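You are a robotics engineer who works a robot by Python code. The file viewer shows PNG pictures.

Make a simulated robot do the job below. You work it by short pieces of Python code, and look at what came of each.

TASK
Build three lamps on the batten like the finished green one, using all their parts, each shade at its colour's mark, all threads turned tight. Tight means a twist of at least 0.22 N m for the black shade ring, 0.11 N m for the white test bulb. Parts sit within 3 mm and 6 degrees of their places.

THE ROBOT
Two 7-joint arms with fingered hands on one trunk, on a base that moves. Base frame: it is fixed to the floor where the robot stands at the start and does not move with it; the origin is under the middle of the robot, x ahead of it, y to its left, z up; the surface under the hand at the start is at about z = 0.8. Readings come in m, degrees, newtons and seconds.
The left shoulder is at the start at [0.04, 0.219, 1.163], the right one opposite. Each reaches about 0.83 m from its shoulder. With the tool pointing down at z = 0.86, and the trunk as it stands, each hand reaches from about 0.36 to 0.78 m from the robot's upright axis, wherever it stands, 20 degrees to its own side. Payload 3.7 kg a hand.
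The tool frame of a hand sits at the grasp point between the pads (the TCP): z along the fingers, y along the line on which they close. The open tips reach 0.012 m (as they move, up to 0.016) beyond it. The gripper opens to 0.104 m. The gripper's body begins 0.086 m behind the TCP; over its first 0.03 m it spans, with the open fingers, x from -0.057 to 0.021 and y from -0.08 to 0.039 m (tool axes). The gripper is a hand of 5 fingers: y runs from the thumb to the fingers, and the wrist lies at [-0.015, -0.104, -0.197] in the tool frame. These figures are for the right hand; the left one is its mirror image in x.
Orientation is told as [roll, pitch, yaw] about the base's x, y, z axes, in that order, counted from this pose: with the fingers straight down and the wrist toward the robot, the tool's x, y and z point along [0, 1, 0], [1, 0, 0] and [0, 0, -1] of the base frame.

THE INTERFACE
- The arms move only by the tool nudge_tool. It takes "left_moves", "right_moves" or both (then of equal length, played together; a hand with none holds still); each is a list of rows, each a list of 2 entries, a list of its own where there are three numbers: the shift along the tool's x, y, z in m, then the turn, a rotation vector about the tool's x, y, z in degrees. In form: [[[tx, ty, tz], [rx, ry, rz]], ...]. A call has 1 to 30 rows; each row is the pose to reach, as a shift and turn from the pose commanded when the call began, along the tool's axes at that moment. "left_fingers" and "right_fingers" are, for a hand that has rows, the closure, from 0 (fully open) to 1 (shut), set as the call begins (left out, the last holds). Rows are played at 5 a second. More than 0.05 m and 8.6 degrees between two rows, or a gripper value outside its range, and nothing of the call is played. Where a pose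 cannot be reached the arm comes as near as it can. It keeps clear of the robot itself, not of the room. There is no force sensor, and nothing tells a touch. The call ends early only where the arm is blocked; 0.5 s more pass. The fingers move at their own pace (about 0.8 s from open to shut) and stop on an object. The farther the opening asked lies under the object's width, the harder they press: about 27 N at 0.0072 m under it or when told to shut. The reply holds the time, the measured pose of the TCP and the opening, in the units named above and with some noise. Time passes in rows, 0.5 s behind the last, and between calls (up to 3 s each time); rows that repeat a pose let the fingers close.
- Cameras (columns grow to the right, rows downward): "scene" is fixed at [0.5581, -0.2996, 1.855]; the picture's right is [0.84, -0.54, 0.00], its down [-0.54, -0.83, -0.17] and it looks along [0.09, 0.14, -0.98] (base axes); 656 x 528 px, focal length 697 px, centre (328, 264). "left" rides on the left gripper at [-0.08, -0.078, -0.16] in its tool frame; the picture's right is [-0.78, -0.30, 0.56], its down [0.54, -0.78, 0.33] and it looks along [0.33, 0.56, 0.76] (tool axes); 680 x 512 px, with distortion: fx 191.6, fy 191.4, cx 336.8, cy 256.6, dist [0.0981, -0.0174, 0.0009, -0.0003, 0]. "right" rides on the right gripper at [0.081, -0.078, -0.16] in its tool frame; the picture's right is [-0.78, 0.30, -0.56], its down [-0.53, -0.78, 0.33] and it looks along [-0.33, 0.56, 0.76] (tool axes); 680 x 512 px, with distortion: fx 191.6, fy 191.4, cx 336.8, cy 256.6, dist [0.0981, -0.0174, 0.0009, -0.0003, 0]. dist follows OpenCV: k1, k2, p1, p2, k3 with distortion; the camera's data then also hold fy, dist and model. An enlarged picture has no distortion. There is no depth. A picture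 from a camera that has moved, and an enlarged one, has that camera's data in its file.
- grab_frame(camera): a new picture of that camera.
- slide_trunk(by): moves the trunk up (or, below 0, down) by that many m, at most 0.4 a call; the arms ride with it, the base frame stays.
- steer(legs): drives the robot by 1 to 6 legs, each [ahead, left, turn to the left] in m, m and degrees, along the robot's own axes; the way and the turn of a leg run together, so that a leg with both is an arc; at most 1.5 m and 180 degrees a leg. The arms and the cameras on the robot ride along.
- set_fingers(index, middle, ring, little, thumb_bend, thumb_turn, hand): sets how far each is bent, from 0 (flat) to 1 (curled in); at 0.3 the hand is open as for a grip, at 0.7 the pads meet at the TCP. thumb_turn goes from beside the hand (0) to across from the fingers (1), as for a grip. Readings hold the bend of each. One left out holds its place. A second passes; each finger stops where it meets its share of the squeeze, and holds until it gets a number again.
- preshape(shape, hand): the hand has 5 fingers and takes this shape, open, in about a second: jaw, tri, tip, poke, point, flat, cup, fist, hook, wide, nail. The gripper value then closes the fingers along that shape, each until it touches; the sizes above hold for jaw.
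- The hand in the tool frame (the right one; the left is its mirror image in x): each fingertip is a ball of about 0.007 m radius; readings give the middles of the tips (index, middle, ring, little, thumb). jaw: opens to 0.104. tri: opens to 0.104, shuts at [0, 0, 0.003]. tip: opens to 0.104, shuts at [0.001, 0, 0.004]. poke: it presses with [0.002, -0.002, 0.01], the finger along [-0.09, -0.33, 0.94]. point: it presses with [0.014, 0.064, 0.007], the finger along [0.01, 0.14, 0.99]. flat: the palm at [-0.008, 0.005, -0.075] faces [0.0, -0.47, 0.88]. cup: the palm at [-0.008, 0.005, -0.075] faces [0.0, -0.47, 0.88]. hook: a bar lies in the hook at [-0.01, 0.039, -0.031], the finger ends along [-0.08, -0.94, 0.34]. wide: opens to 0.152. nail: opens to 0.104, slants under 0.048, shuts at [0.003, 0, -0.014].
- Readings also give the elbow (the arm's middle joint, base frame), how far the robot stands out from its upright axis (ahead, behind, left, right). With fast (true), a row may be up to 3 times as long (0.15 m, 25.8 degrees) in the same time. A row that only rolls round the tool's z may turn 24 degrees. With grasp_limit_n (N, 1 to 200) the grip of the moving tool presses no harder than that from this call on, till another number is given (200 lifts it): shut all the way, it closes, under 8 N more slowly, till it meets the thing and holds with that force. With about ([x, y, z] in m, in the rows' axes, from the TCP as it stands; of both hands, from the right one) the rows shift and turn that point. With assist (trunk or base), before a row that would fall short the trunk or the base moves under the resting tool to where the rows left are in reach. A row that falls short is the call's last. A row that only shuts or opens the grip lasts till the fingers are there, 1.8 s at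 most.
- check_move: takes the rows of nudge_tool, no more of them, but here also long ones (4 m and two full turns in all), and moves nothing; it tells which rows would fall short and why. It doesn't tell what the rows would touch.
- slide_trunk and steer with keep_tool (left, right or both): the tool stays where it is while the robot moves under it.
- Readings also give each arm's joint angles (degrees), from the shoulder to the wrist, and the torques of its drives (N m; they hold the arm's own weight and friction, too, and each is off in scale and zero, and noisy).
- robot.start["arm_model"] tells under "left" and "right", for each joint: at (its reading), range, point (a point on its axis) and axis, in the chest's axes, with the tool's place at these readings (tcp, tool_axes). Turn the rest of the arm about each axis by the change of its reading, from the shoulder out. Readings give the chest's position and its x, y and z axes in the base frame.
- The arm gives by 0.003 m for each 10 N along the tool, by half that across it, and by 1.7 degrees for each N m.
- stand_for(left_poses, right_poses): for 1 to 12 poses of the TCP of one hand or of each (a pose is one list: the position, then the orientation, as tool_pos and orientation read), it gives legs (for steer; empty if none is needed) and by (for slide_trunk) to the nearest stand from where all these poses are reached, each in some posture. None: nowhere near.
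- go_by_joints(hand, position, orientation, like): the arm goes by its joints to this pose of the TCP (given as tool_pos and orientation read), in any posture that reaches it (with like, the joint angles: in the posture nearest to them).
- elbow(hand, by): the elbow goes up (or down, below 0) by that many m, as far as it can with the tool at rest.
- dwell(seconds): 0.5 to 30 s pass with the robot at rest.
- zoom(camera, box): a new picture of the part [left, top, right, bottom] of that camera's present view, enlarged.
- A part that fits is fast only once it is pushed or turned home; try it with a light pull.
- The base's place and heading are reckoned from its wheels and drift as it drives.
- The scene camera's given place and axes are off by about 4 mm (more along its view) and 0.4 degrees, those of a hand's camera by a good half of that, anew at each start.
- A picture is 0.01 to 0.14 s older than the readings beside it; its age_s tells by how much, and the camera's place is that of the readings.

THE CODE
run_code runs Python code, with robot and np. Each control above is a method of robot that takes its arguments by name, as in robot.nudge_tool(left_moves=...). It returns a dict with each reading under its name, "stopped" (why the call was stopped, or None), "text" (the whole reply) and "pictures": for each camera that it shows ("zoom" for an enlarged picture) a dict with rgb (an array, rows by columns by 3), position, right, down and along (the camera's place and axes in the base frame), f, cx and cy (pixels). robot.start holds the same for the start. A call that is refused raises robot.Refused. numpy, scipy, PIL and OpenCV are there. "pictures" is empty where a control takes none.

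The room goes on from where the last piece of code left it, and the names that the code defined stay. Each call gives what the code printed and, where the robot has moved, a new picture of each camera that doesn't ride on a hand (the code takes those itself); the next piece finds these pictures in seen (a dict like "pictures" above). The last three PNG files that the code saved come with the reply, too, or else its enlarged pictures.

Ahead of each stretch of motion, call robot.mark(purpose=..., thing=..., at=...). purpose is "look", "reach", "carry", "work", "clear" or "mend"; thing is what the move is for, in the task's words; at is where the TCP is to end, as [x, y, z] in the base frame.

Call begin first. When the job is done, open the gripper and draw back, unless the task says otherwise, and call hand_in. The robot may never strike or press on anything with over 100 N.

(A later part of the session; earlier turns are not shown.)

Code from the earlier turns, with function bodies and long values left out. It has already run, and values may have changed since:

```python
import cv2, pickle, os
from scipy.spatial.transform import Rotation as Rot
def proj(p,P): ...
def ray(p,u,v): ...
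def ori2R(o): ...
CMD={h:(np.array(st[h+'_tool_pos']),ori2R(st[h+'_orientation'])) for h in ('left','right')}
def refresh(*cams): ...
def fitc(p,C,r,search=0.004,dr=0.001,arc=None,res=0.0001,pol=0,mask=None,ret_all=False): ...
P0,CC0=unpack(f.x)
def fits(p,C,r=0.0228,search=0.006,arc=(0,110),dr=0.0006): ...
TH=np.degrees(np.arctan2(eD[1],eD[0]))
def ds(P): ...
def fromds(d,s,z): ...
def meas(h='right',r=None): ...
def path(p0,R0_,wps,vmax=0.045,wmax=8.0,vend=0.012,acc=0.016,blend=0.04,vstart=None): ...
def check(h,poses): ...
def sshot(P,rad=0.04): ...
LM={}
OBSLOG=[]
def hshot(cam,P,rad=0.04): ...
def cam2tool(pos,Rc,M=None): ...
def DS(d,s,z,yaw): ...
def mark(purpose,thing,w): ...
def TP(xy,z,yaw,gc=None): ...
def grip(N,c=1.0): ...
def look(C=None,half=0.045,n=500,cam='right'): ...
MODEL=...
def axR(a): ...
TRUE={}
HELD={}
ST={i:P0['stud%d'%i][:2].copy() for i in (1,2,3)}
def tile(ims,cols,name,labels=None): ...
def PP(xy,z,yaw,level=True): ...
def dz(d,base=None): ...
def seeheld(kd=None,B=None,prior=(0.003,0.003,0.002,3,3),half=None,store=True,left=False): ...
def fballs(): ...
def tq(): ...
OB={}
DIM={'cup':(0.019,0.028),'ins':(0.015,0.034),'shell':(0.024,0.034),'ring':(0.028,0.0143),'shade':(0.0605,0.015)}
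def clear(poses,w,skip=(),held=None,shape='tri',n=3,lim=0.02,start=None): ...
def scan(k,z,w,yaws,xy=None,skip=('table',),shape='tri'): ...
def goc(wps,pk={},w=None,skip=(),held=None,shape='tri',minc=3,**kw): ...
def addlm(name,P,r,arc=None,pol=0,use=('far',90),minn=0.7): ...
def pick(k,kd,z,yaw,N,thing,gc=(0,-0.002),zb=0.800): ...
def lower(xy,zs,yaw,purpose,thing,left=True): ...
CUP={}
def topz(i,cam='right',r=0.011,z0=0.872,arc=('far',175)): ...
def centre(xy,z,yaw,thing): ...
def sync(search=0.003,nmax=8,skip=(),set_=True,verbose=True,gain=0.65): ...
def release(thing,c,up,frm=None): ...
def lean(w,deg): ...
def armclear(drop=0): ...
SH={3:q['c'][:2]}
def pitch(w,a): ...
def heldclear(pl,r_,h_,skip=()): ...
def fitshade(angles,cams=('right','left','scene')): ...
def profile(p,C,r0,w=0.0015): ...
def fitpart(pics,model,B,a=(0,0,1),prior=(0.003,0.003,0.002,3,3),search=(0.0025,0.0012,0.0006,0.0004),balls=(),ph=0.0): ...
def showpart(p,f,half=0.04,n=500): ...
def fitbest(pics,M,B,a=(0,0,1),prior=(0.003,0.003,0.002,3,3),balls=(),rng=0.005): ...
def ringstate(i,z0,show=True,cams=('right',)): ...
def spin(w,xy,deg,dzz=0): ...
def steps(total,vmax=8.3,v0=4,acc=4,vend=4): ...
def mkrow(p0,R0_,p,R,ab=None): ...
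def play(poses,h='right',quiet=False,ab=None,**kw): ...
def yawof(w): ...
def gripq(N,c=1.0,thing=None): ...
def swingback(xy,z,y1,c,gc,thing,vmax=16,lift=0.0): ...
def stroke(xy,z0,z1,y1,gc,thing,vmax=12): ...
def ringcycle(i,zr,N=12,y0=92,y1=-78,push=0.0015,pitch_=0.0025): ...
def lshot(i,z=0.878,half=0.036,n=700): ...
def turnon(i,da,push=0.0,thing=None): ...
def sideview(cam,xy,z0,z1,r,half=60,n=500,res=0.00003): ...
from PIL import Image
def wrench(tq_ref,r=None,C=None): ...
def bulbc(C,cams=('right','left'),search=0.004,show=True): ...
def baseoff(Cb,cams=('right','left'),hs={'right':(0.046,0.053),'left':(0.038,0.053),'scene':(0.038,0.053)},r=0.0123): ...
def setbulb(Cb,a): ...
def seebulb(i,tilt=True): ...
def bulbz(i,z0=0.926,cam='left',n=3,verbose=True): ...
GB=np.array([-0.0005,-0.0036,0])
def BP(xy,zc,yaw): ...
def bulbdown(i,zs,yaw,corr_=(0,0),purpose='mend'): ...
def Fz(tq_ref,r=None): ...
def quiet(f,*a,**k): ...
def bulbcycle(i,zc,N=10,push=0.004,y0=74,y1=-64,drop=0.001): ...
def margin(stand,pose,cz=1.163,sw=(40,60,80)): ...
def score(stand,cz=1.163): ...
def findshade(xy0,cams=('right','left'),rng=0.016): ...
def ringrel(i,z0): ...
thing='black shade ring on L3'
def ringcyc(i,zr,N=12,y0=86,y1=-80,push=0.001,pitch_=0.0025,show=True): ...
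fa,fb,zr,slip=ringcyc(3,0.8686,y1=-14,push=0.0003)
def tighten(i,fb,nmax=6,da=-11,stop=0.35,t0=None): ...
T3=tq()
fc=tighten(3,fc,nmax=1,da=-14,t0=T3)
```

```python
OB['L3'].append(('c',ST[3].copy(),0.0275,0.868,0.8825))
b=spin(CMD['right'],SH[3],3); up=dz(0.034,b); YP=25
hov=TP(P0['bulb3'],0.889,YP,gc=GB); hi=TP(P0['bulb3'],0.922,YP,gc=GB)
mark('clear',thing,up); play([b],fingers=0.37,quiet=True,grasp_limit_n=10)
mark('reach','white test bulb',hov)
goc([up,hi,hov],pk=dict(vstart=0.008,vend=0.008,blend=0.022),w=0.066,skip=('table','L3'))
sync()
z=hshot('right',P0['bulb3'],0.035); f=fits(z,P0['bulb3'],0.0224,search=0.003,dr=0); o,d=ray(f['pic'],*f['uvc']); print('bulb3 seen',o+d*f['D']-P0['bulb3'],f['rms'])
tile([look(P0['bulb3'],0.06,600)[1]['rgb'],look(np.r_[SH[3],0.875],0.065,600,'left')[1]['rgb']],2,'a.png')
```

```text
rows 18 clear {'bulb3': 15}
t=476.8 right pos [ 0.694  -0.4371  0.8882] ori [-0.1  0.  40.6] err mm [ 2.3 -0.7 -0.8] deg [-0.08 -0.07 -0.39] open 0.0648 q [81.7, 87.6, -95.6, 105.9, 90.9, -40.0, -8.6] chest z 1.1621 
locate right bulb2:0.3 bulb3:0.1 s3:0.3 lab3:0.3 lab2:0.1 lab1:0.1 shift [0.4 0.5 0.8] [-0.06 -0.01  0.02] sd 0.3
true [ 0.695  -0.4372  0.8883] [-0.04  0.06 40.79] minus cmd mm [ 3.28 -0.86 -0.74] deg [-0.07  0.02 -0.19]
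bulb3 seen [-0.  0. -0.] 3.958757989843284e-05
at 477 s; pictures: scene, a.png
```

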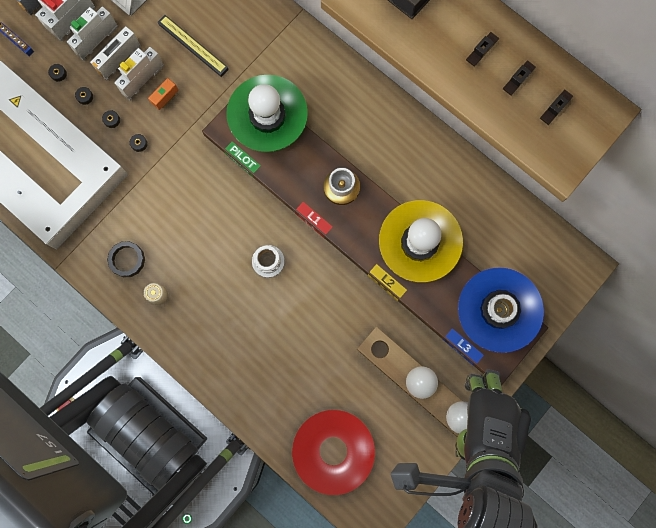

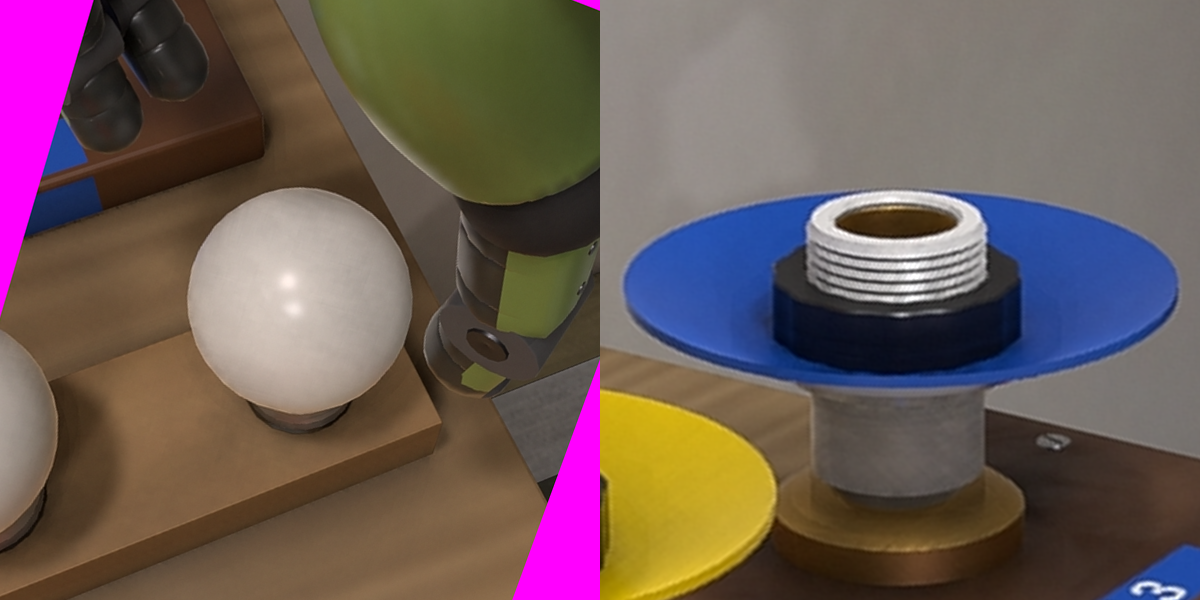

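```python
g=TP(P0['bulb3'],0.8606,YP,gc=GB); mark('reach','white test bulb',g)
goc([g],pk=dict(vend=0.004,acc=0.008),quiet=True)
grip(10); LM.pop('bulb3',None); OB.pop('bulb3',None); sync(set_=False)
p,R=TRUE['p']; z=hshot('right',P0['bulb3'],0.05); f=fits(z,P0['bulb3'],0.0224,search=0.004,dr=0); o,d=ray(f['pic'],*f['uvc']); Cb=o+d*(0.8583-o[2])/d[2]
print('moved',(Cb-P0['bulb3'])*1000); assert np.linalg.norm(Cb-P0['bulb3'])<0.003
setbulb(Cb,np.array([0,0,1.]))
YS=80; b=CMD['right']; hov=BP(SH[3],0.958,YS)
mid=(np.r_[0.45*b[0][:2]+0.55*hov[0][:2],hov[0][2]+0.004],ori2R([0,0,TH+58]))
mark('carry','white test bulb',hov)
goc([dz(0.058,b),mid,hov],pk=dict(vstart=0.006,acc=0.012,vend=0.006,blend=0.03),w=0.045,held=(0.0135,0.03),skip=('table','rack'))
sync(); Cb,a,ims=seebulb(3); setbulb(Cb,a)
tile([look(Cb-[0,0,0.04],0.04,600)[1]['rgb'],look(Cb-[0,0,0.04],0.045,600,'left')[1]['rgb']],2,'a.png')
```

```text
t=479.5 right pos [ 0.691  -0.4369  0.8598] ori [-0.1  0.1 41.1] err mm [-0.7 -0.5 -0.8] deg [-0.14  0.01  0.11] open 0.0374 q [78.4, 86.6, -97.4, 104.8, 90.1, -35.1, -9.5] chest z 1.1621 
[[0.0092, 0.0246, 0.0047], [-0.0088, 0.0244, 0.0038], [-0.0247, -0.0078, -0.0574], [-0.0351, -0.0077, -0.0633], [0.0004, -0.0286, 0.0027]] [0.56, 0.56, 0.96, 0.97, 0.55, 1.0]
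locate right bulb2:0.2 lab3:0.2 s3:0.3 r3:0.2 lab2:0.5 lab1:0.2 shift [-0.2 -0.6  0.4] [ 0.03 -0.03 -0.03] sd 0.25
true [ 0.6921 -0.4369  0.8603] [-0.01  0.1  41.26] minus cmd mm [ 0.42 -0.48 -0.33] deg [-0.07  0.07  0.27]
moved [1.3769 0.6089 0.0192]
centre in tool mm [-0.29 -2.16  1.97] axis in tool [-0.01 -0.1 ]
rows 12 clear {'L3': 6}
t=482.9 right pos [ 0.8152 -0.3423  0.9596] ori [-0.3  0.4 95.8] err mm [-2.2 -1.3 -0.4] deg [-0.27 -0.32 -0.18] open 0.0369 q [87.3, 43.7, -84.6, 41.9, 122.5, -85.4, -82.9] chest z 1.1651 
locate right bulb2:0.4 lab3:0.1 screwR:0.3 lab2:0.0 lab1:0.4 shellA:0.8 pbulb:0.3 insA:0.2 shift [-0.4 -1.3  0.1] [-0.06 -0.11  0.05] sd 0.21
true [ 0.8156 -0.3416  0.9589] [-0.1   0.29 95.96] minus cmd mm [-1.77 -0.6  -1.03] deg [-0.18 -0.11 -0.02]
right rms 0.00004 n 30; left rms 0.00007 n 27; centre [ 0.8164 -0.3439  0.9578] gap mm [np.float64(0.17), np.float64(0.17)]
right off 1.60 mm r 0.0128; left off 1.10 mm r 0.0118; tilt deg [-0.49  2.24] cond 1.0
centre off mm [-1.52 -0.82] base off [-1.09 -2.78]
centre in tool mm [-0.52 -2.4   1.13] axis in tool [0.16 1.99]
at 483 s; pictures: scene, a.png
```

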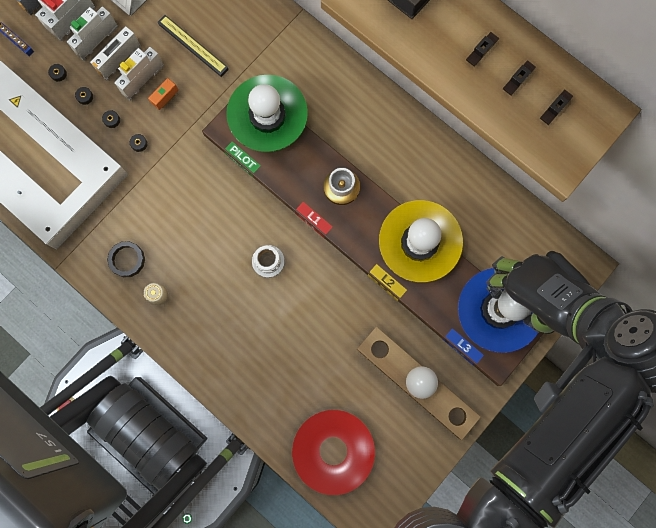

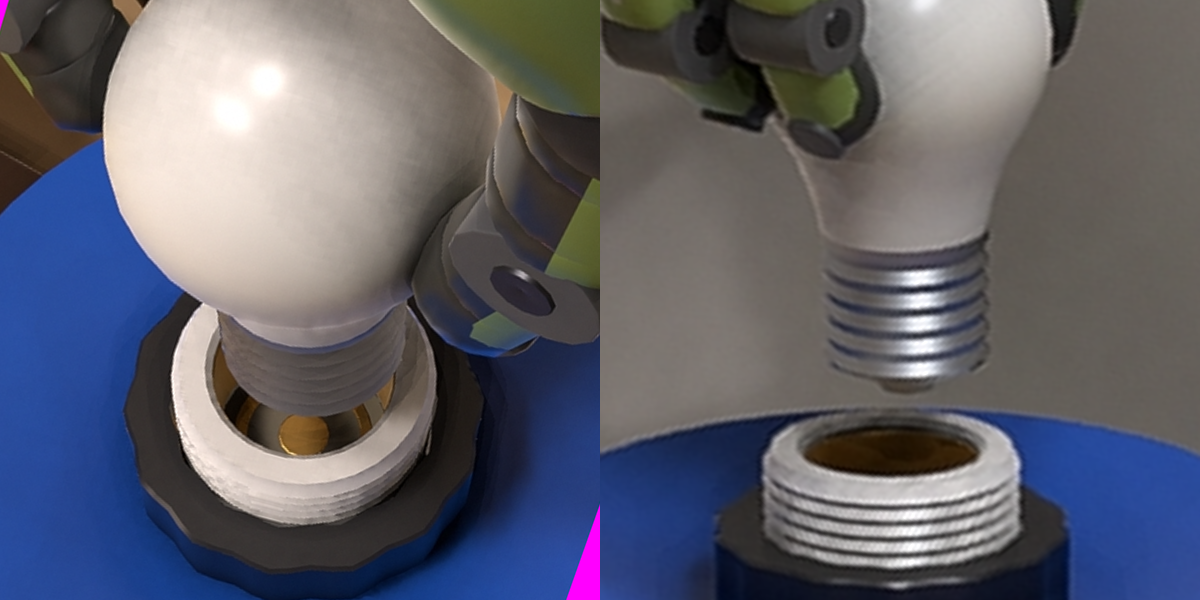

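```python
thing='white test bulb on L3'
w=BP(SH[3],0.9495,YS); mark('carry',thing,w); play([BP(SH[3],0.954,YS),w],quiet=True); sync()
Cb,a,ims=seebulb(3); setbulb(Cb,a)
def feel(i,zs,yaw,purpose='carry',cor=(0,0)):
    t0=tq(); cor=np.array(cor,float); mark(purpose,'white test bulb on L%d'%i,BP(SH[i],zs[-1],yaw)); zp=HELD_z()
    for zc in zs:
        play([BP(SH[i]+cor,(zc+zp)/2,yaw),BP(SH[i]+cor,zc,yaw)],quiet=True); zp=zc
        quiet(sync,set_=False); Cb,_,_=quiet(seebulb,i,tilt=False); p,R=TRUE['p']; F=Fz(t0); off=Cb[:2]-SH[i]
        print('asked %.4f is %.4f lag %.1f Fz %.1f'%(zc,Cb[2],(Cb[2]-zc)*1000,F),'off',np.round(off*1000,2),'in tool',np.round(R.T@(Cb-p)*1000,1)); cor=cor-0.5*off
        if F>1.8 and Cb[2]-zc>0.001: break
    tile([look(Cb-[0,0,0.03],0.04,600)[1]['rgb'],look(Cb-[0,0,0.03],0.045,600,'left')[1]['rgb']],2,'a.png'); return Cb,cor,F
def HELD_z(): return (CMD['right'][0]+CMD['right'][1]@HELD['C'])[2]
assert np.abs((Cb-0.05*a)[:2]-SH[3]).max()<0.0016
Cb,cor,F=feel(3,[0.943,0.937,0.932,0.9275],YS)
```

```text
locate right bulb2:0.6 lab3:0.3 r3:1.4 screwR:0.2 lab2:0.3 lab1:0.5 shellA:0.4 pbulb:0.2 shift [-1.1 -0.8 -0.6] [-0.09 -0.12  0.03] sd 0.29
true [ 0.8165 -0.3411  0.9508] [ 0.14 -1.86 95.98] minus cmd mm [-0.62 -0.28  0.1 ] deg [-0.13 -0.03 -0.  ]
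right rms 0.00005 n 28; left rms 0.00006 n 25; centre [ 0.8175 -0.3434  0.9494] gap mm [np.float64(0.09), np.float64(0.09)]
right off 0.10 mm r 0.0127; left off 0.50 mm r 0.0118; tilt deg [0.31 0.56] cond 1.0
centre off mm [-0.42 -0.28] base off [-0.69 -0.77]
centre in tool mm [-0.72 -2.42  1.3 ] axis in tool [-0.23  2.39]
asked 0.9430 is 0.9434 lag 0.4 Fz -0.1 off [-0.22  0.37] in tool [-0.7 -2.5  1.3]
asked 0.9370 is 0.9369 lag -0.1 Fz -0.7 off [-0.05  1.01] in tool [-0.3 -2.5  1.2]
asked 0.9320 is 0.9329 lag 0.9 Fz -0.1 off [-0.22 -0.3 ] in tool [-0.5 -2.5  1.1]
asked 0.9275 is 0.9279 lag 0.4 Fz -0.2 off [-0.05 -0.07] in tool [-0.7 -2.4  1.1]
at 486 s; pictures: scene, a.png
```

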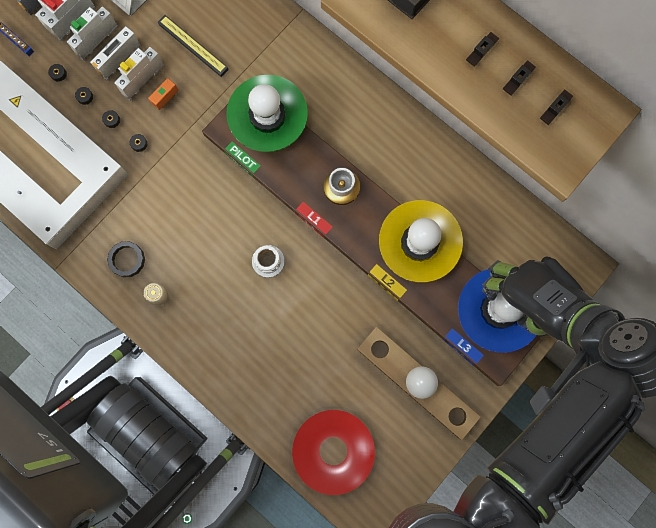

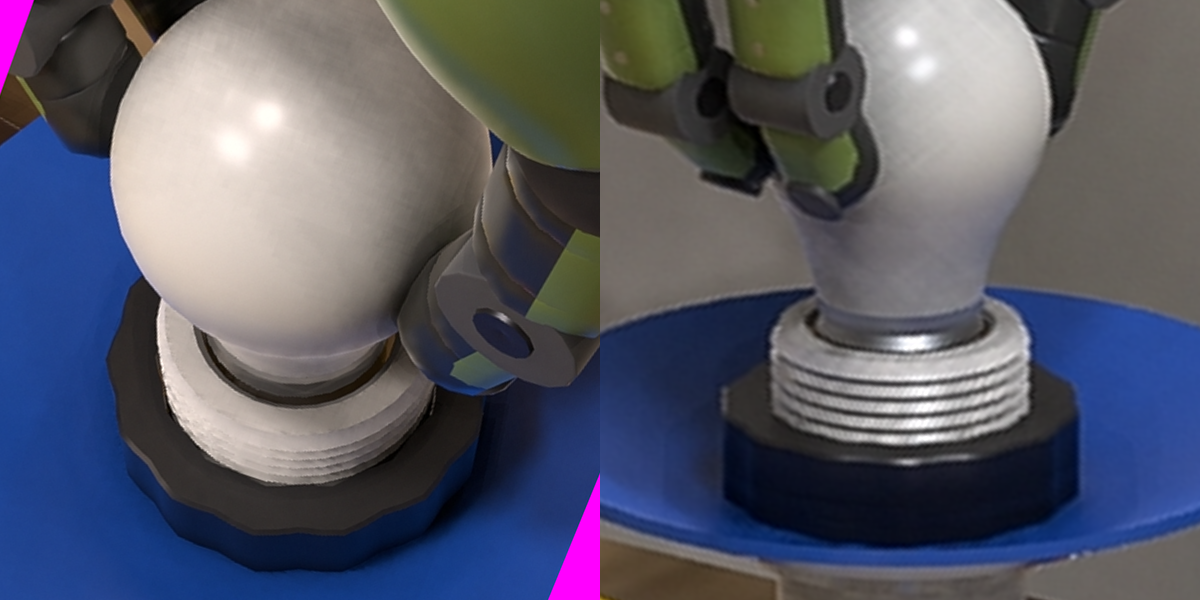

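```python
for o in OBSLOG:
    if o['cam']=='right' and 60<o['t']<282:
        p_,R_=cam2tool(o['pos'],o['Rc']); c=o['cmd']; d=ds(p_)
        if abs(d[0]-0.69)<0.02: print('t %.1f s %.3f z true %.4f cmd %.4f yaw %.0f'%(o['t'],d[1],p_[2],c[0][2],yawof(c)))
```

```text
t 60.8 s -0.556 z true 0.8724 cmd 0.8730 yaw -30
t 62.7 s -0.555 z true 0.8479 cmd 0.8375 yaw -30
t 63.7 s -0.555 z true 0.8543 cmd 0.8555 yaw -30
t 66.7 s -0.554 z true 0.8939 cmd 0.8934 yaw -30
t 75.5 s -0.407 z true 0.8757 cmd 0.8753 yaw 25
t 77.3 s -0.406 z true 0.8541 cmd 0.8519 yaw 25
t 89.5 s -0.258 z true 0.8750 cmd 0.8752 yaw 50
t 91.1 s -0.258 z true 0.8538 cmd 0.8514 yaw 50
t 104.5 s -0.407 z true 0.8980 cmd 0.8979 yaw -10
t 106.0 s -0.407 z true 0.8733 cmd 0.8744 yaw -10
t 107.1 s -0.407 z true 0.8702 cmd 0.8644 yaw -10
t 108.0 s -0.406 z true 0.8775 cmd 0.8774 yaw -10
t 110.5 s -0.406 z true 0.8875 cmd 0.8879 yaw -10
t 120.1 s -0.556 z true 0.8975 cmd 0.8978 yaw -10
t 120.1 s -0.555 z true 0.8982 cmd 0.8975 yaw -10
t 121.9 s -0.554 z true 0.8713 cmd 0.8696 yaw -10
t 133.7 s -0.557 z true 0.8928 cmd 0.8936 yaw 10
t 134.3 s -0.554 z true 0.8924 cmd 0.8916 yaw 10
t 135.7 s -0.555 z true 0.8804 cmd 0.8781 yaw 10
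t 136.7 s -0.555 z true 0.8771 cmd 0.8681 yaw 10
t 137.6 s -0.555 z true 0.8787 cmd 0.8826 yaw 10
t 148.9 s -0.407 z true 0.8963 cmd 0.8946 yaw -10
t 150.4 s -0.409 z true 0.8810 cmd 0.8792 yaw -10
t 151.3 s -0.409 z true 0.8779 cmd 0.8692 yaw -10
t 152.2 s -0.409 z true 0.8795 cmd 0.8837 yaw -10
t 177.6 s -0.401 z true 0.9093 cmd 0.9102 yaw 35
t 178.5 s -0.401 z true 0.9091 cmd 0.9085 yaw 34
t 180.4 s -0.400 z true 0.8804 cmd 0.8813 yaw 34
t 182.6 s -0.408 z true 0.9447 cmd 0.9450 yaw 10
t 196.0 s -0.403 z true 0.9129 cmd 0.9132 yaw 80
t 196.7 s -0.404 z true 0.9101 cmd 0.9110 yaw 80
t 198.0 s -0.405 z true 0.9010 cmd 0.9016 yaw 80
t 199.1 s -0.405 z true 0.8922 cmd 0.8886 yaw 80
t 202.6 s -0.411 z true 0.8913 cmd 0.8884 yaw -40
t 205.5 s -0.403 z true 0.8910 cmd 0.8905 yaw 90
t 211.1 s -0.410 z true 0.8893 cmd 0.8858 yaw -50
t 214.8 s -0.405 z true 0.8891 cmd 0.8895 yaw 90
t 220.6 s -0.410 z true 0.8879 cmd 0.8858 yaw -50
t 223.4 s -0.404 z true 0.8876 cmd 0.8880 yaw 90
t 229.3 s -0.411 z true 0.8867 cmd 0.8849 yaw -56
t 232.6 s -0.405 z true 0.8876 cmd 0.8876 yaw 92
t 237.9 s -0.409 z true 0.8870 cmd 0.8844 yaw -78
t 241.2 s -0.405 z true 0.8865 cmd 0.8862 yaw 92
t 246.3 s -0.410 z true 0.8855 cmd 0.8837 yaw -78
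t 249.6 s -0.405 z true 0.8858 cmd 0.8861 yaw 92
t 254.7 s -0.411 z true 0.8846 cmd 0.8832 yaw -78
t 258.1 s -0.404 z true 0.8849 cmd 0.8849 yaw 92
t 262.5 s -0.411 z true 0.8836 cmd 0.8822 yaw -78
t 265.7 s -0.405 z true 0.8849 cmd 0.8834 yaw 92
t 270.3 s -0.409 z true 0.8833 cmd 0.8824 yaw -78
t 271.2 s -0.411 z true 0.8828 cmd 0.8824 yaw -90
t 273.9 s -0.409 z true 0.8849 cmd 0.8830 yaw 10
t 277.6 s -0.412 z true 0.8809 cmd 0.8836 yaw -64
t 278.7 s -0.413 z true 0.8813 cmd 0.8836 yaw -76
at 486 s; pictures: none, as the robot has not moved
```

```python
w0=BP(SH[3]+cor,0.9440,YS); b=CMD['right']
up=[(b[0]+(w0[0]-b[0])*t,w0[1]) for t in (0.25,0.65,1.0)]
A=steps(-50-YS,vmax=8.3); rows=up+[spin(w0,SH[3],a,-0.0085*a/A[-1]) for a in A]
print(check('right',rows),clear(rows,0.045,skip=('L3','table'),lim=0.04))
mark('mend',thing,rows[-1]); r=play(rows); print(r['right_fingertips'],tq())
z1=bulbz(3,z0=0.937,n=1); print('asked 0.9355'); quiet(sync,set_=False); Cb,_,_=seebulb(3,tilt=False); p,R=TRUE['p']; print('in tool',R.T@(Cb-p),'tool z err',p[2]-CMD['right'][0][2])
tile([look(np.r_[SH[3],0.9],0.04,600)[1]['rgb'],look(np.r_[SH[3],0.9],0.045,600,'left')[1]['rgb']],2,'a.png')
```

```text
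every row is in reach {}
t=490.8 right pos [ 0.8172 -0.3428  0.9372] ori [ -0.2  -2.3 -34.1] err mm [-2.5  0.9  0.3] deg [ 0.07  0.06 -0.09] open 0.0367 q [98.3, 48.0, -107.5, 88.8, 56.1, -81.2, 96.8] chest z 1.1579 
[[0.0084, 0.0226, 0.0032], [-0.009, 0.0247, 0.0046], [-0.0253, -0.0046, -0.065], [-0.0372, -0.0057, -0.0708], [-0.0002, -0.028, 0.0031]] [17.28 -1.77  5.42 -1.65 -0.95 -0.21  0.15]
L3 bulb z 0.93521 +-0.00000 lateral -0.74 mm rms 0.08
asked 0.9355
right rms 0.00003 n 24; left rms 0.00009 n 32; centre [ 0.8163 -0.3424  0.9357] gap mm [np.float64(0.25), np.float64(0.25)]
centre off mm [-1.63  0.65] base off [-1.82  0.78]
in tool [ 0.0006 -0.0043 -0.0016] tool z err -0.002673184077659929
at 491 s; pictures: scene, a.png
```

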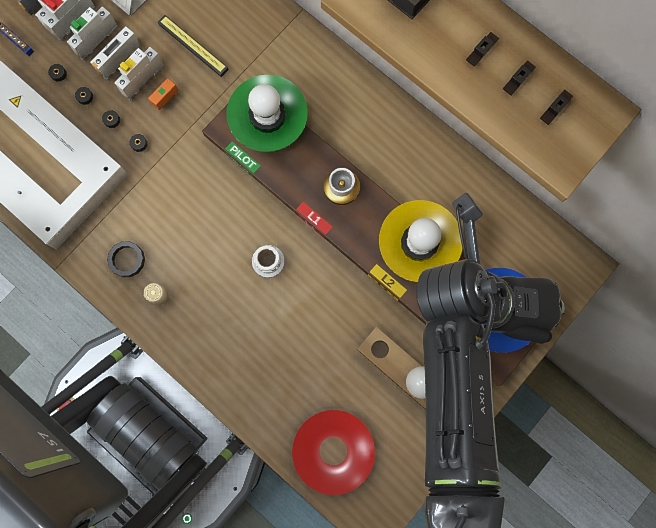

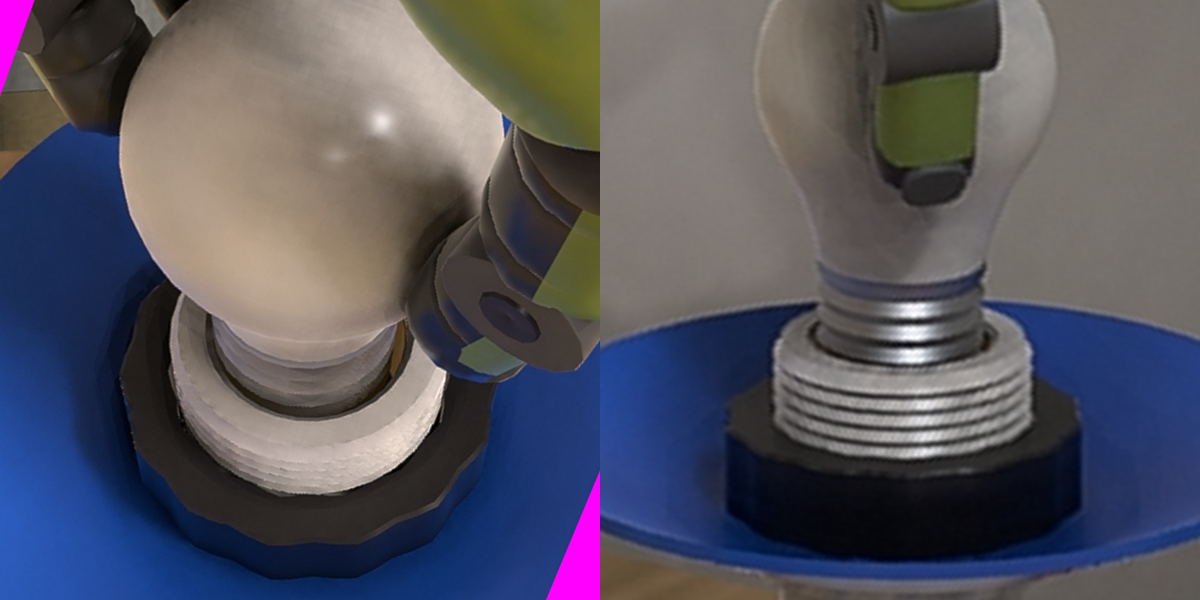

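```python
refresh('scene')
def unwrapfar(p,xy,z0,z1,r,half=50,n=380,res=0.00004):
    v=xy-p['position'][:2]; a0=np.arctan2(v[1],v[0]); an=a0-np.radians(np.linspace(-half,half,n)); zz=np.arange(z1,z0,-res)
    A,Zz=np.meshgrid(an,zz); P=np.stack([xy[0]+r*np.cos(A),xy[1]+r*np.sin(A),Zz],-1).reshape(-1,3)
    uv=proj(p,P).reshape(A.shape+(2,)).astype(np.float32); im=cv2.remap(p['rgb'],uv[...,0],uv[...,1],cv2.INTER_CUBIC).copy()
    for z_ in np.arange(z0+0.002,z1,0.002):
        y=int((z1-z_)/res); cv2.line(im,(0,y),(14,y),(255,0,0),1); cv2.putText(im,'%.0f'%((z_-0.8)*1000),(16,y+4),0,0.4,(255,0,0),1)
    return im[:int((z1-z0)/res)-2]
zs_=sshot(np.r_[ST[1],0.85],0.03); f=fitbest([zs_],MODEL['cup'],np.r_[CUP[1],0.832],prior=(0.002,0.002,0.0001,0.1,0.1)); print(f['B'],f['inl'])
zA=sshot(P0['shellA'],0.03); g_=fitbest([zA],MODEL['shell'],np.r_[P0['shellA'][:2],0.8],prior=(0.002,0.002,0.0001,0.1,0.1)); print(g_['B'],g_['inl'])
Image.fromarray(np.hstack([unwrapfar(zs_,f['B'][:2],0.830,0.866,0.0157),unwrapfar(zA,g_['B'][:2],0.802,0.838,0.0134)])).save('a.png')
```

```text
[ 0.7359 -0.0587  0.832 ] 0.9949494949494949
[ 0.5804 -0.0917  0.8   ] 0.9804878048780488
Traceback (most recent call last):
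  File "code186", line 11, in <module>
    Image.fromarray(np.hstack([unwrapfar(zs_,f['B'][:2],0.830,0.866,0.0157),unwrapfar(zA,g_['B'][:2],0.802,0.838,0.0134)])).save('a.png')
                    ~~~~~~~~~^^^^^^^^^^^^^^^^^^^^^^^^^^^^^^^^^^^^^^^^^^^^^^^^^^^^^^^^^^^^^^^^^^^^^^^^^^^^^^^^^^^^^^^^^^^^^
ValueError: all the input array dimensions except for the concatenation axis must match exactly, but along dimension 0, the array at index 0 has size 898 and the array at index 1 has size 897
at 491 s; pictures: 2384_zoom.png, 2385_zoom.png
```

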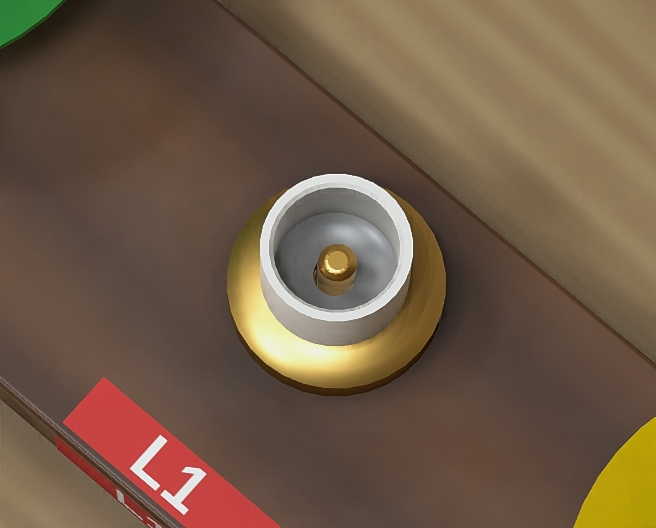

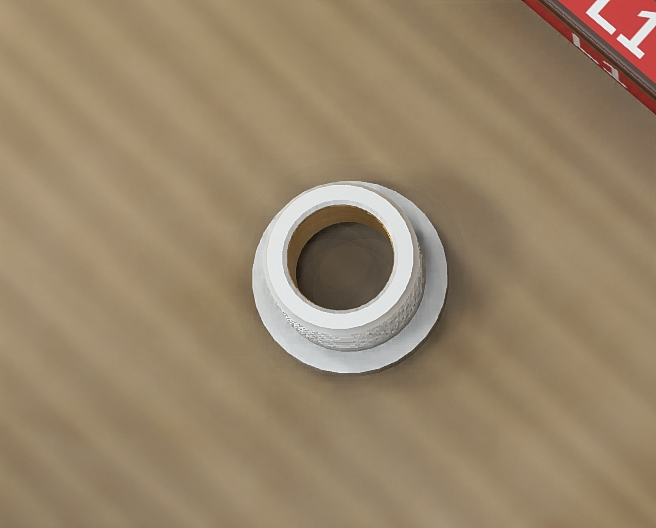

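```python
Image.fromarray(np.hstack([unwrapfar(zs_,f['B'][:2],0.830,0.866,0.0157)[:895],unwrapfar(zA,g_['B'][:2],0.802,0.838,0.0134)[:895]])).save('a.png')
```

```text
at 491 s; pictures: a.png
```

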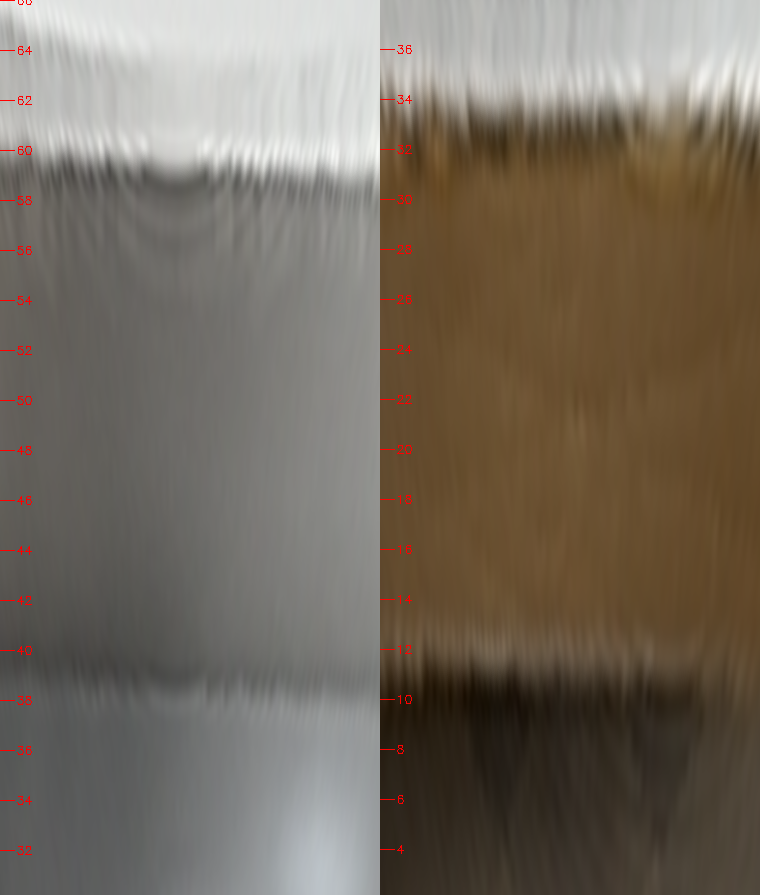

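```python
b=CMD['right']; sh=np.array([0.0012,-0.0005,0]); rows=[(b[0]+sh+[0,0,-d],b[1]) for d in (0.004,0.008,0.0105,0.0113)]
mark('carry',thing,rows[-1]); play(rows,quiet=True); bulbz(3,0.9245,n=1)
OB['bulbL3']=[('s',np.r_[SH[3],0.9242],0.027)]
GI=(0,-0.0015); YI=80; hov=TP(P0['insA'],0.862,YI,gc=GI); w0=CMD['right']
w1=TP(SH[3],0.945,-42,gc=GB); w2=TP(SH[3],0.975,-28,gc=GB); w3=DS(0.58,-0.46,0.97,10); w4=DS(0.42,-0.21,0.895,68)
pl=[w0,w0]+path(*w0,[w1,w2,w3,w4,hov],vstart=0.008,vend=0.008,blend=0.025)
print(len(pl),check('right',pl[:30]),clear(pl,0.068,skip=('table','L3')))
mark('reach','insert',hov); play(pl,fingers=0.35); sync()
scan('insA',0.8325,0.046,[YI])
```

```text
L3 bulb z 0.92423 +-0.00000 lateral -0.38 mm rms 0.11
22 every row is in reach {'bulbL3': 2}
t=497.8 right pos [ 0.412  -0.0434  0.8604] ori [-0.2  0.  95.9] err mm [ 0.3 -0.2 -1.6] deg [ 0.02 -0.2  -0.09] open 0.068 q [86.0, 24.5, -109.0, 128.8, 50.8, -44.9, 38.7] chest z 1.1597 
locate right insA:0.2 shellA:0.2 shift [-0.8  0.3  0.1] [-0.03 -0.03  0.13] sd 0.5
true [ 0.4114 -0.0442  0.861 ] [-0.07 -0.07 96.24] minus cmd mm [-0.3  -1.06 -0.99] deg [ 0.08 -0.06  0.25]
insA 80 margin [18, 18, 18] q4 125 {'ringA': 14}
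at 498 s; pictures: scene, 2387_zoom.png, 2391_zoom.png, 2392_zoom.png
```

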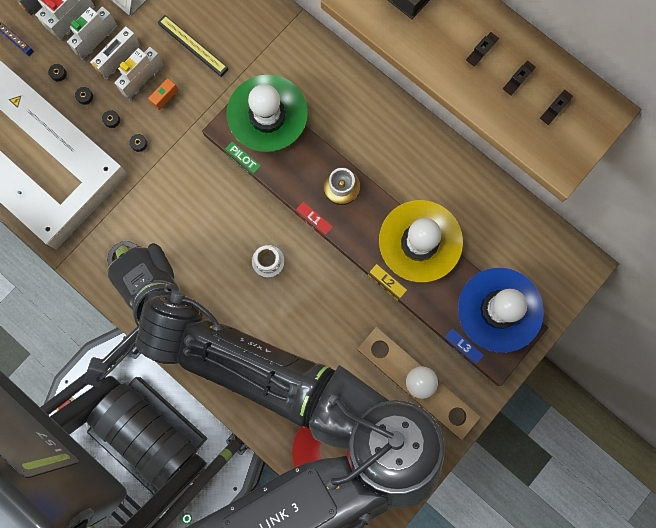

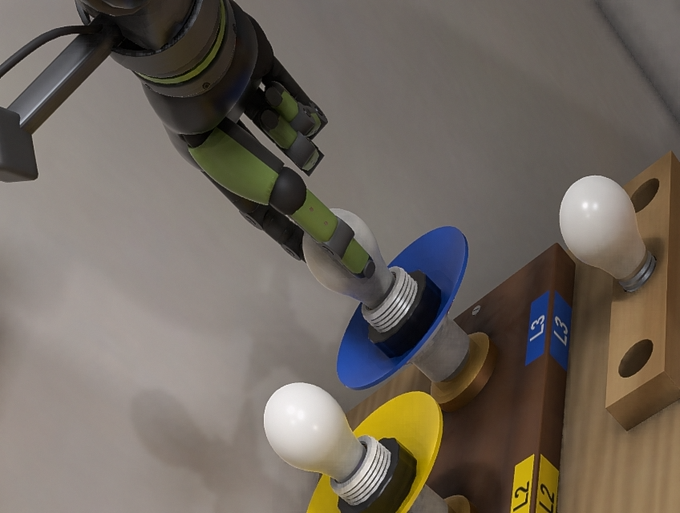

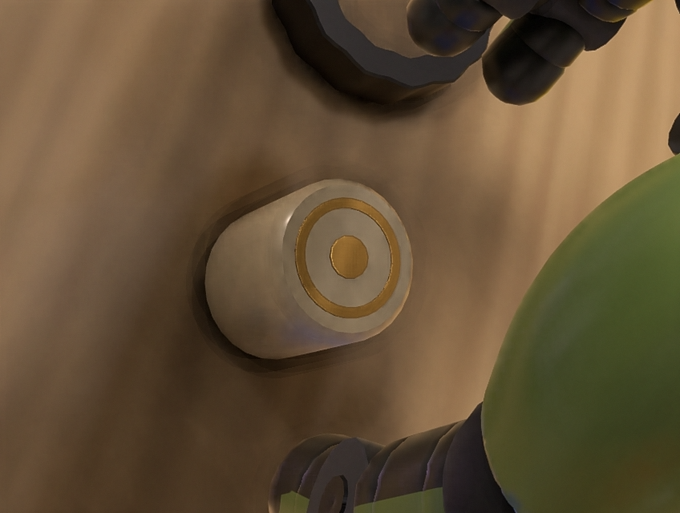

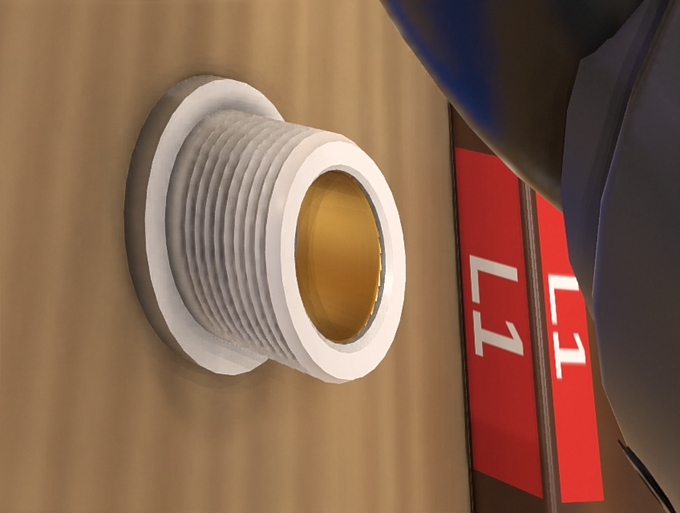

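```python
g=TP(P0['insA'],0.8325,YI,gc=GI); mark('reach','insert',g)
goc([g],pk=dict(vstart=0.004,vend=0.004,acc=0.006),fingers=0.52,quiet=True)
grip(14); LM.pop('insA',None); OB.pop('insA',None); sync(set_=False)
im,f=seeheld('ins',np.r_[P0['insA'][:2],0.8]); tile([im],1,'a.png')
```

```text
t=501.0 right pos [ 0.4116 -0.0419  0.834 ] ori [-0.2  0.  95.9] err mm [-0.1  1.3  1.5] deg [ 0.02 -0.2  -0.09] open 0.0214 q [82.2, 23.7, -111.4, 126.3, 45.5, -43.6, 39.5] chest z 1.1624 
[[0.0089, 0.0166, 0.0042], [-0.009, 0.0189, 0.0044], [-0.0251, -0.0071, -0.0578], [-0.0358, -0.0076, -0.0649], [-0.0006, -0.0205, 0.004]] [0.62, 0.61, 0.97, 0.98, 0.62, 1.0]
locate right shellA:0.1 shift [-0.5 -0.4  0.6] [ 0.04 -0.03  0.01] sd 0.95
true [ 0.412  -0.042   0.8331] [-0.1  -0.11 96.14] minus cmd mm [0.24 1.18 0.58] deg [ 0.12 -0.08  0.15]
ins B [ 0.4139 -0.0429  0.7987] tilt [0.38 0.47] | in tool mm [-1.79 -1.23 34.4 ] axis deg [-0.52  0.54] | inl 0.96 n 142 med 0.046 sd [0.19 0.25 0.45 0.27 0.31]
at 501 s; pictures: scene, a.png
```

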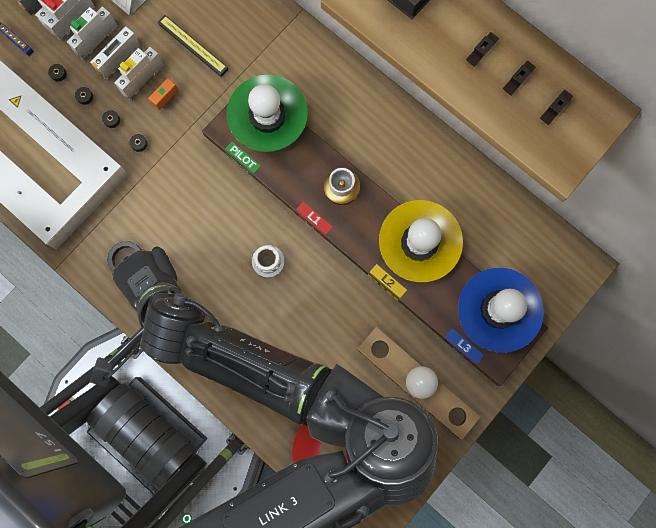

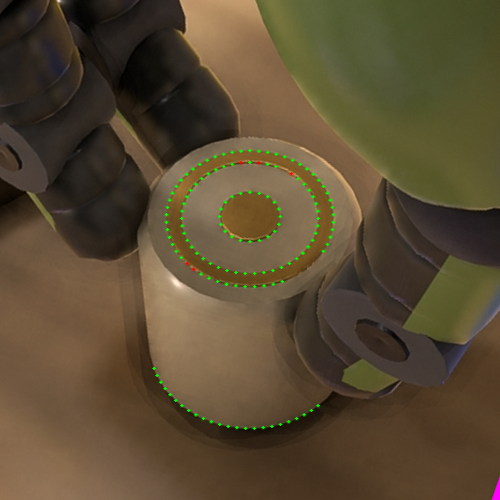

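```python
Y1=35; b=CMD['right']; hov=PP(CUP[1],0.865,Y1)
wps=[dz(0.03,b),PP(fromds(0.52,-0.205,0)[:2],0.868,60),PP(fromds(0.64,-0.245,0)[:2],0.870,41),hov]
mark('carry','insert',hov); goc(wps,pk=dict(vstart=0.008,vend=0.006,blend=0.04),w=0.03,held=DIM['ins'],skip=('table',))
sync(); im,f=seeheld(left=True); print('off',(f['B'][:2]-CUP[1])*1000); tile([im],1,'a.png')
```

```text
rows 11 clear {'L1': 5, 'ringA': 20}
t=503.7 right pos [ 0.7351 -0.0566  0.9015] ori [-0.5 -0.1 50.8] err mm [0.2 0.1 2.1] deg [-0.33  0.29 -0.19] open 0.0214 q [92.1, 27.8, -105.0, 84.9, 73.3, -42.9, 32.3] chest z 1.1619 
locate right pbulb:0.1 shellA:0.2 lab1:0.5 labP:0.3 shift [-0.3  0.  -0.6] [ 0.04 -0.03 -0.06] sd 0.41
true [ 0.7359 -0.0557  0.9002] [-0.39 -0.15 50.95] minus cmd mm [1.06 0.99 0.78] deg [-0.22  0.35 -0.03]
ins B [ 0.7359 -0.0579  0.8666] tilt [ 0.9  -0.08] | in tool mm [-1.14 -1.84 33.55] axis deg [-1.14  0.66] | inl 0.96 n 282 med 0.071 sd [0.11 0.13 0.06 0.2  0.24]
off [-0.0414  0.8035]
at 504 s; pictures: scene, a.png
```

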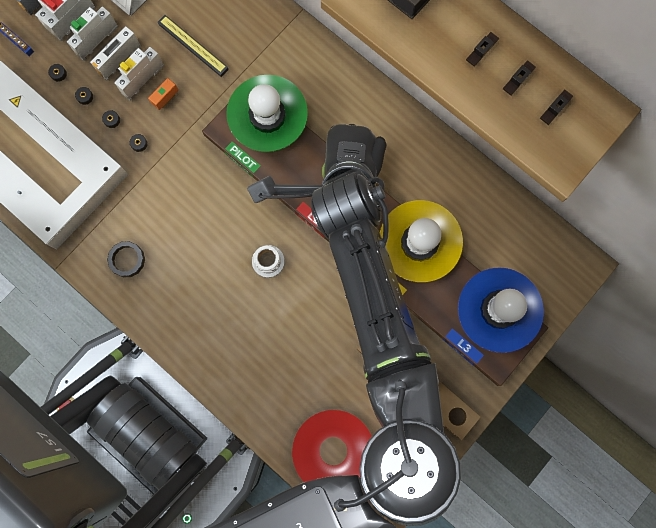

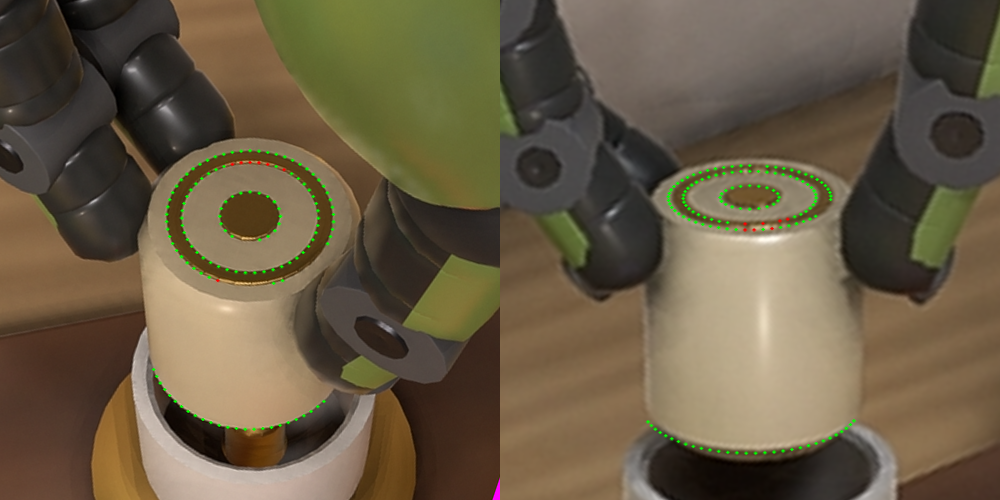

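```python
xy=(CUP[1]+ST[1])/2+np.array([-0.0002,-0.0003]); HELD['kind']='insT'
f=lower(xy,[0.8635,0.860,0.856,0.851,0.846,0.842,0.839,0.837,0.8355],Y1,'carry','insert')
print('top',topz(1,'right'),topz(1,'left'),tq())
```

```text
t=506.0 right pos [ 0.7357 -0.0553  0.8715] ori [-1.  -0.9 50.8] err mm [0.3 1.5 2.5] deg [ 0.28 -0.05 -0.19] open 0.021 q [89.4, 27.2, -107.1, 84.0, 68.7, -39.4, 35.1] chest z 1.1629 
Fz 3.5 | F(robot axes) [0.3 0.2 3.3]
locate right pbulb:0.2 shellA:0.2 lab1:0.4 labP:0.3 shift [ 0.1  0.7 -0.1] [-0.04 -0.02  0.04] sd 0.35
true [ 0.7357 -0.0561  0.8705] [-0.92 -0.8  51.  ] minus cmd mm [0.29 0.64 1.48] deg [0.25 0.08 0.01]
insT B [ 0.7367 -0.0586  0.8365] tilt [0.23 0.3 ] | in tool mm [-1.75 -1.77 34.08] axis deg [-0.9   1.18] | inl 0.88 n 118 med 0.034 sd [0.93 0.49 0.78 0.77 0.83]
off mm [0.7811 0.4593]
top (np.float64(0.8713), np.float64(0.4)) (np.float64(0.8713), np.float64(0.0)) [16.86 -0.12  4.65 -0.91 -0.22  0.39  0.1 ]
at 506 s; pictures: scene, a.png
```

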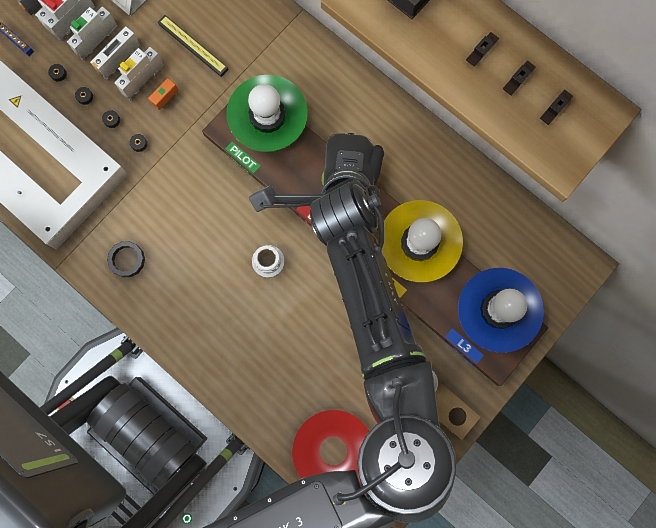

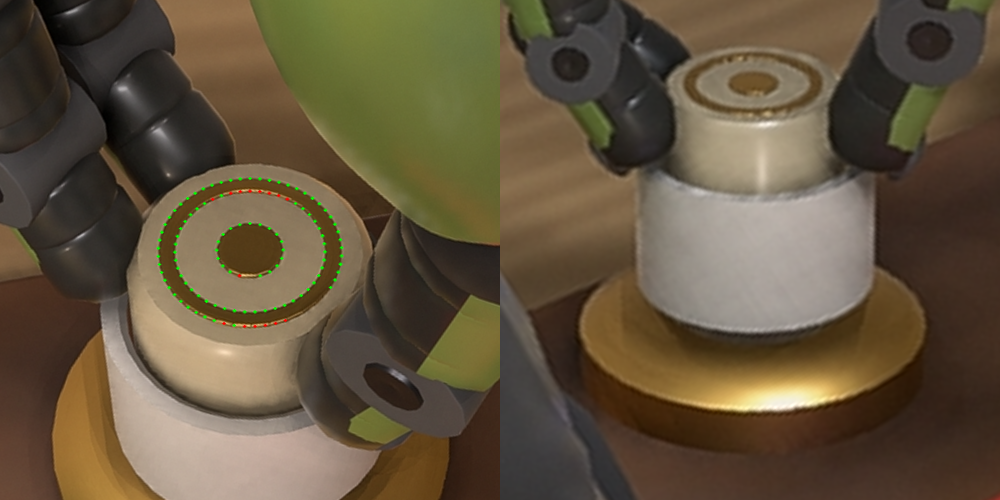

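```python
OB['L1'].append(('c',ST[1].copy(),0.015,0.83,0.871))
scan('shellA',0.818,0.056,[20,35,50])
b=dz(0.0015); up=dz(0.028,b); GS=(0,-0.002); hov=TP(P0['shellA'],0.850,Y1,gc=GS); hi=TP(P0['shellA']+fromds(0.03,0,0),0.895,Y1,gc=GS)
mark('clear','insert',up); play([b],fingers=0.44,quiet=True)
mark('reach','shell',hov); goc([up,hi,hov],pk=dict(vstart=0.008,vend=0.008,blend=0.02),w=0.056,skip=('table','L1')); sync()
print('insert top',topz(1,'left'))
z=hshot('right',P0['shellA'],0.04); f=fitbest([z],MODEL['shell'],np.r_[P0['shellA'][:2],0.8],prior=(0.003,0.003,0.0003,0.3,0.3),balls=fballs()); print(f['B'],f['inl'],(f['B'][:2]-P0['shellA'][:2])*1000)
refresh('scene'); zi=sshot(np.r_[ST[1],0.871],0.03); fi=fitc(zi,np.r_[ST[1],0.8712],0.011,search=0.002,dr=0); print('insert centre',fi['c'],(fi['c'][:2]-ST[1])*1000)
tile([showpart(z,f,0.045,600),look(np.r_[ST[1],0.85],0.04,600,'left')[1]['rgb']],2,'a.png')
```

```text
shellA 20 margin [27, 27, 27] q4 116 {}
shellA 35 margin [28, 28, 28] q4 115 {}
shellA 50 margin [31, 31, 31] q4 112 {}
rows 8 clear {'shellA': 7}
t=508.9 right pos [ 0.5804 -0.0893  0.8506] ori [-0.1 -0.  50.6] err mm [-1.3  0.8  0.6] deg [-0.06 -0.08 -0.39] open 0.0604 q [84.5, 36.2, -107.8, 118.9, 40.1, -54.4, 67.0] chest z 1.1635 
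locate right shellA:0.1 labP:0.3 pbulb:0.1 shift [-0.8 -0.7 -0.1] [ 0.04 -0.04  0.04] sd 0.48
true [ 0.5813 -0.09    0.8494] [-0.13 -0.04 50.81] minus cmd mm [-0.44  0.15 -0.62] deg [-0.05 -0.12 -0.18]
insert top (np.float64(0.8715), np.float64(0.2))
[ 0.5808 -0.0917  0.7997] 1.0 [0.2615 0.0161]
insert centre [ 0.7365 -0.0586  0.8712] [0.1988 0.2254]
at 509 s; pictures: scene, a.png
```

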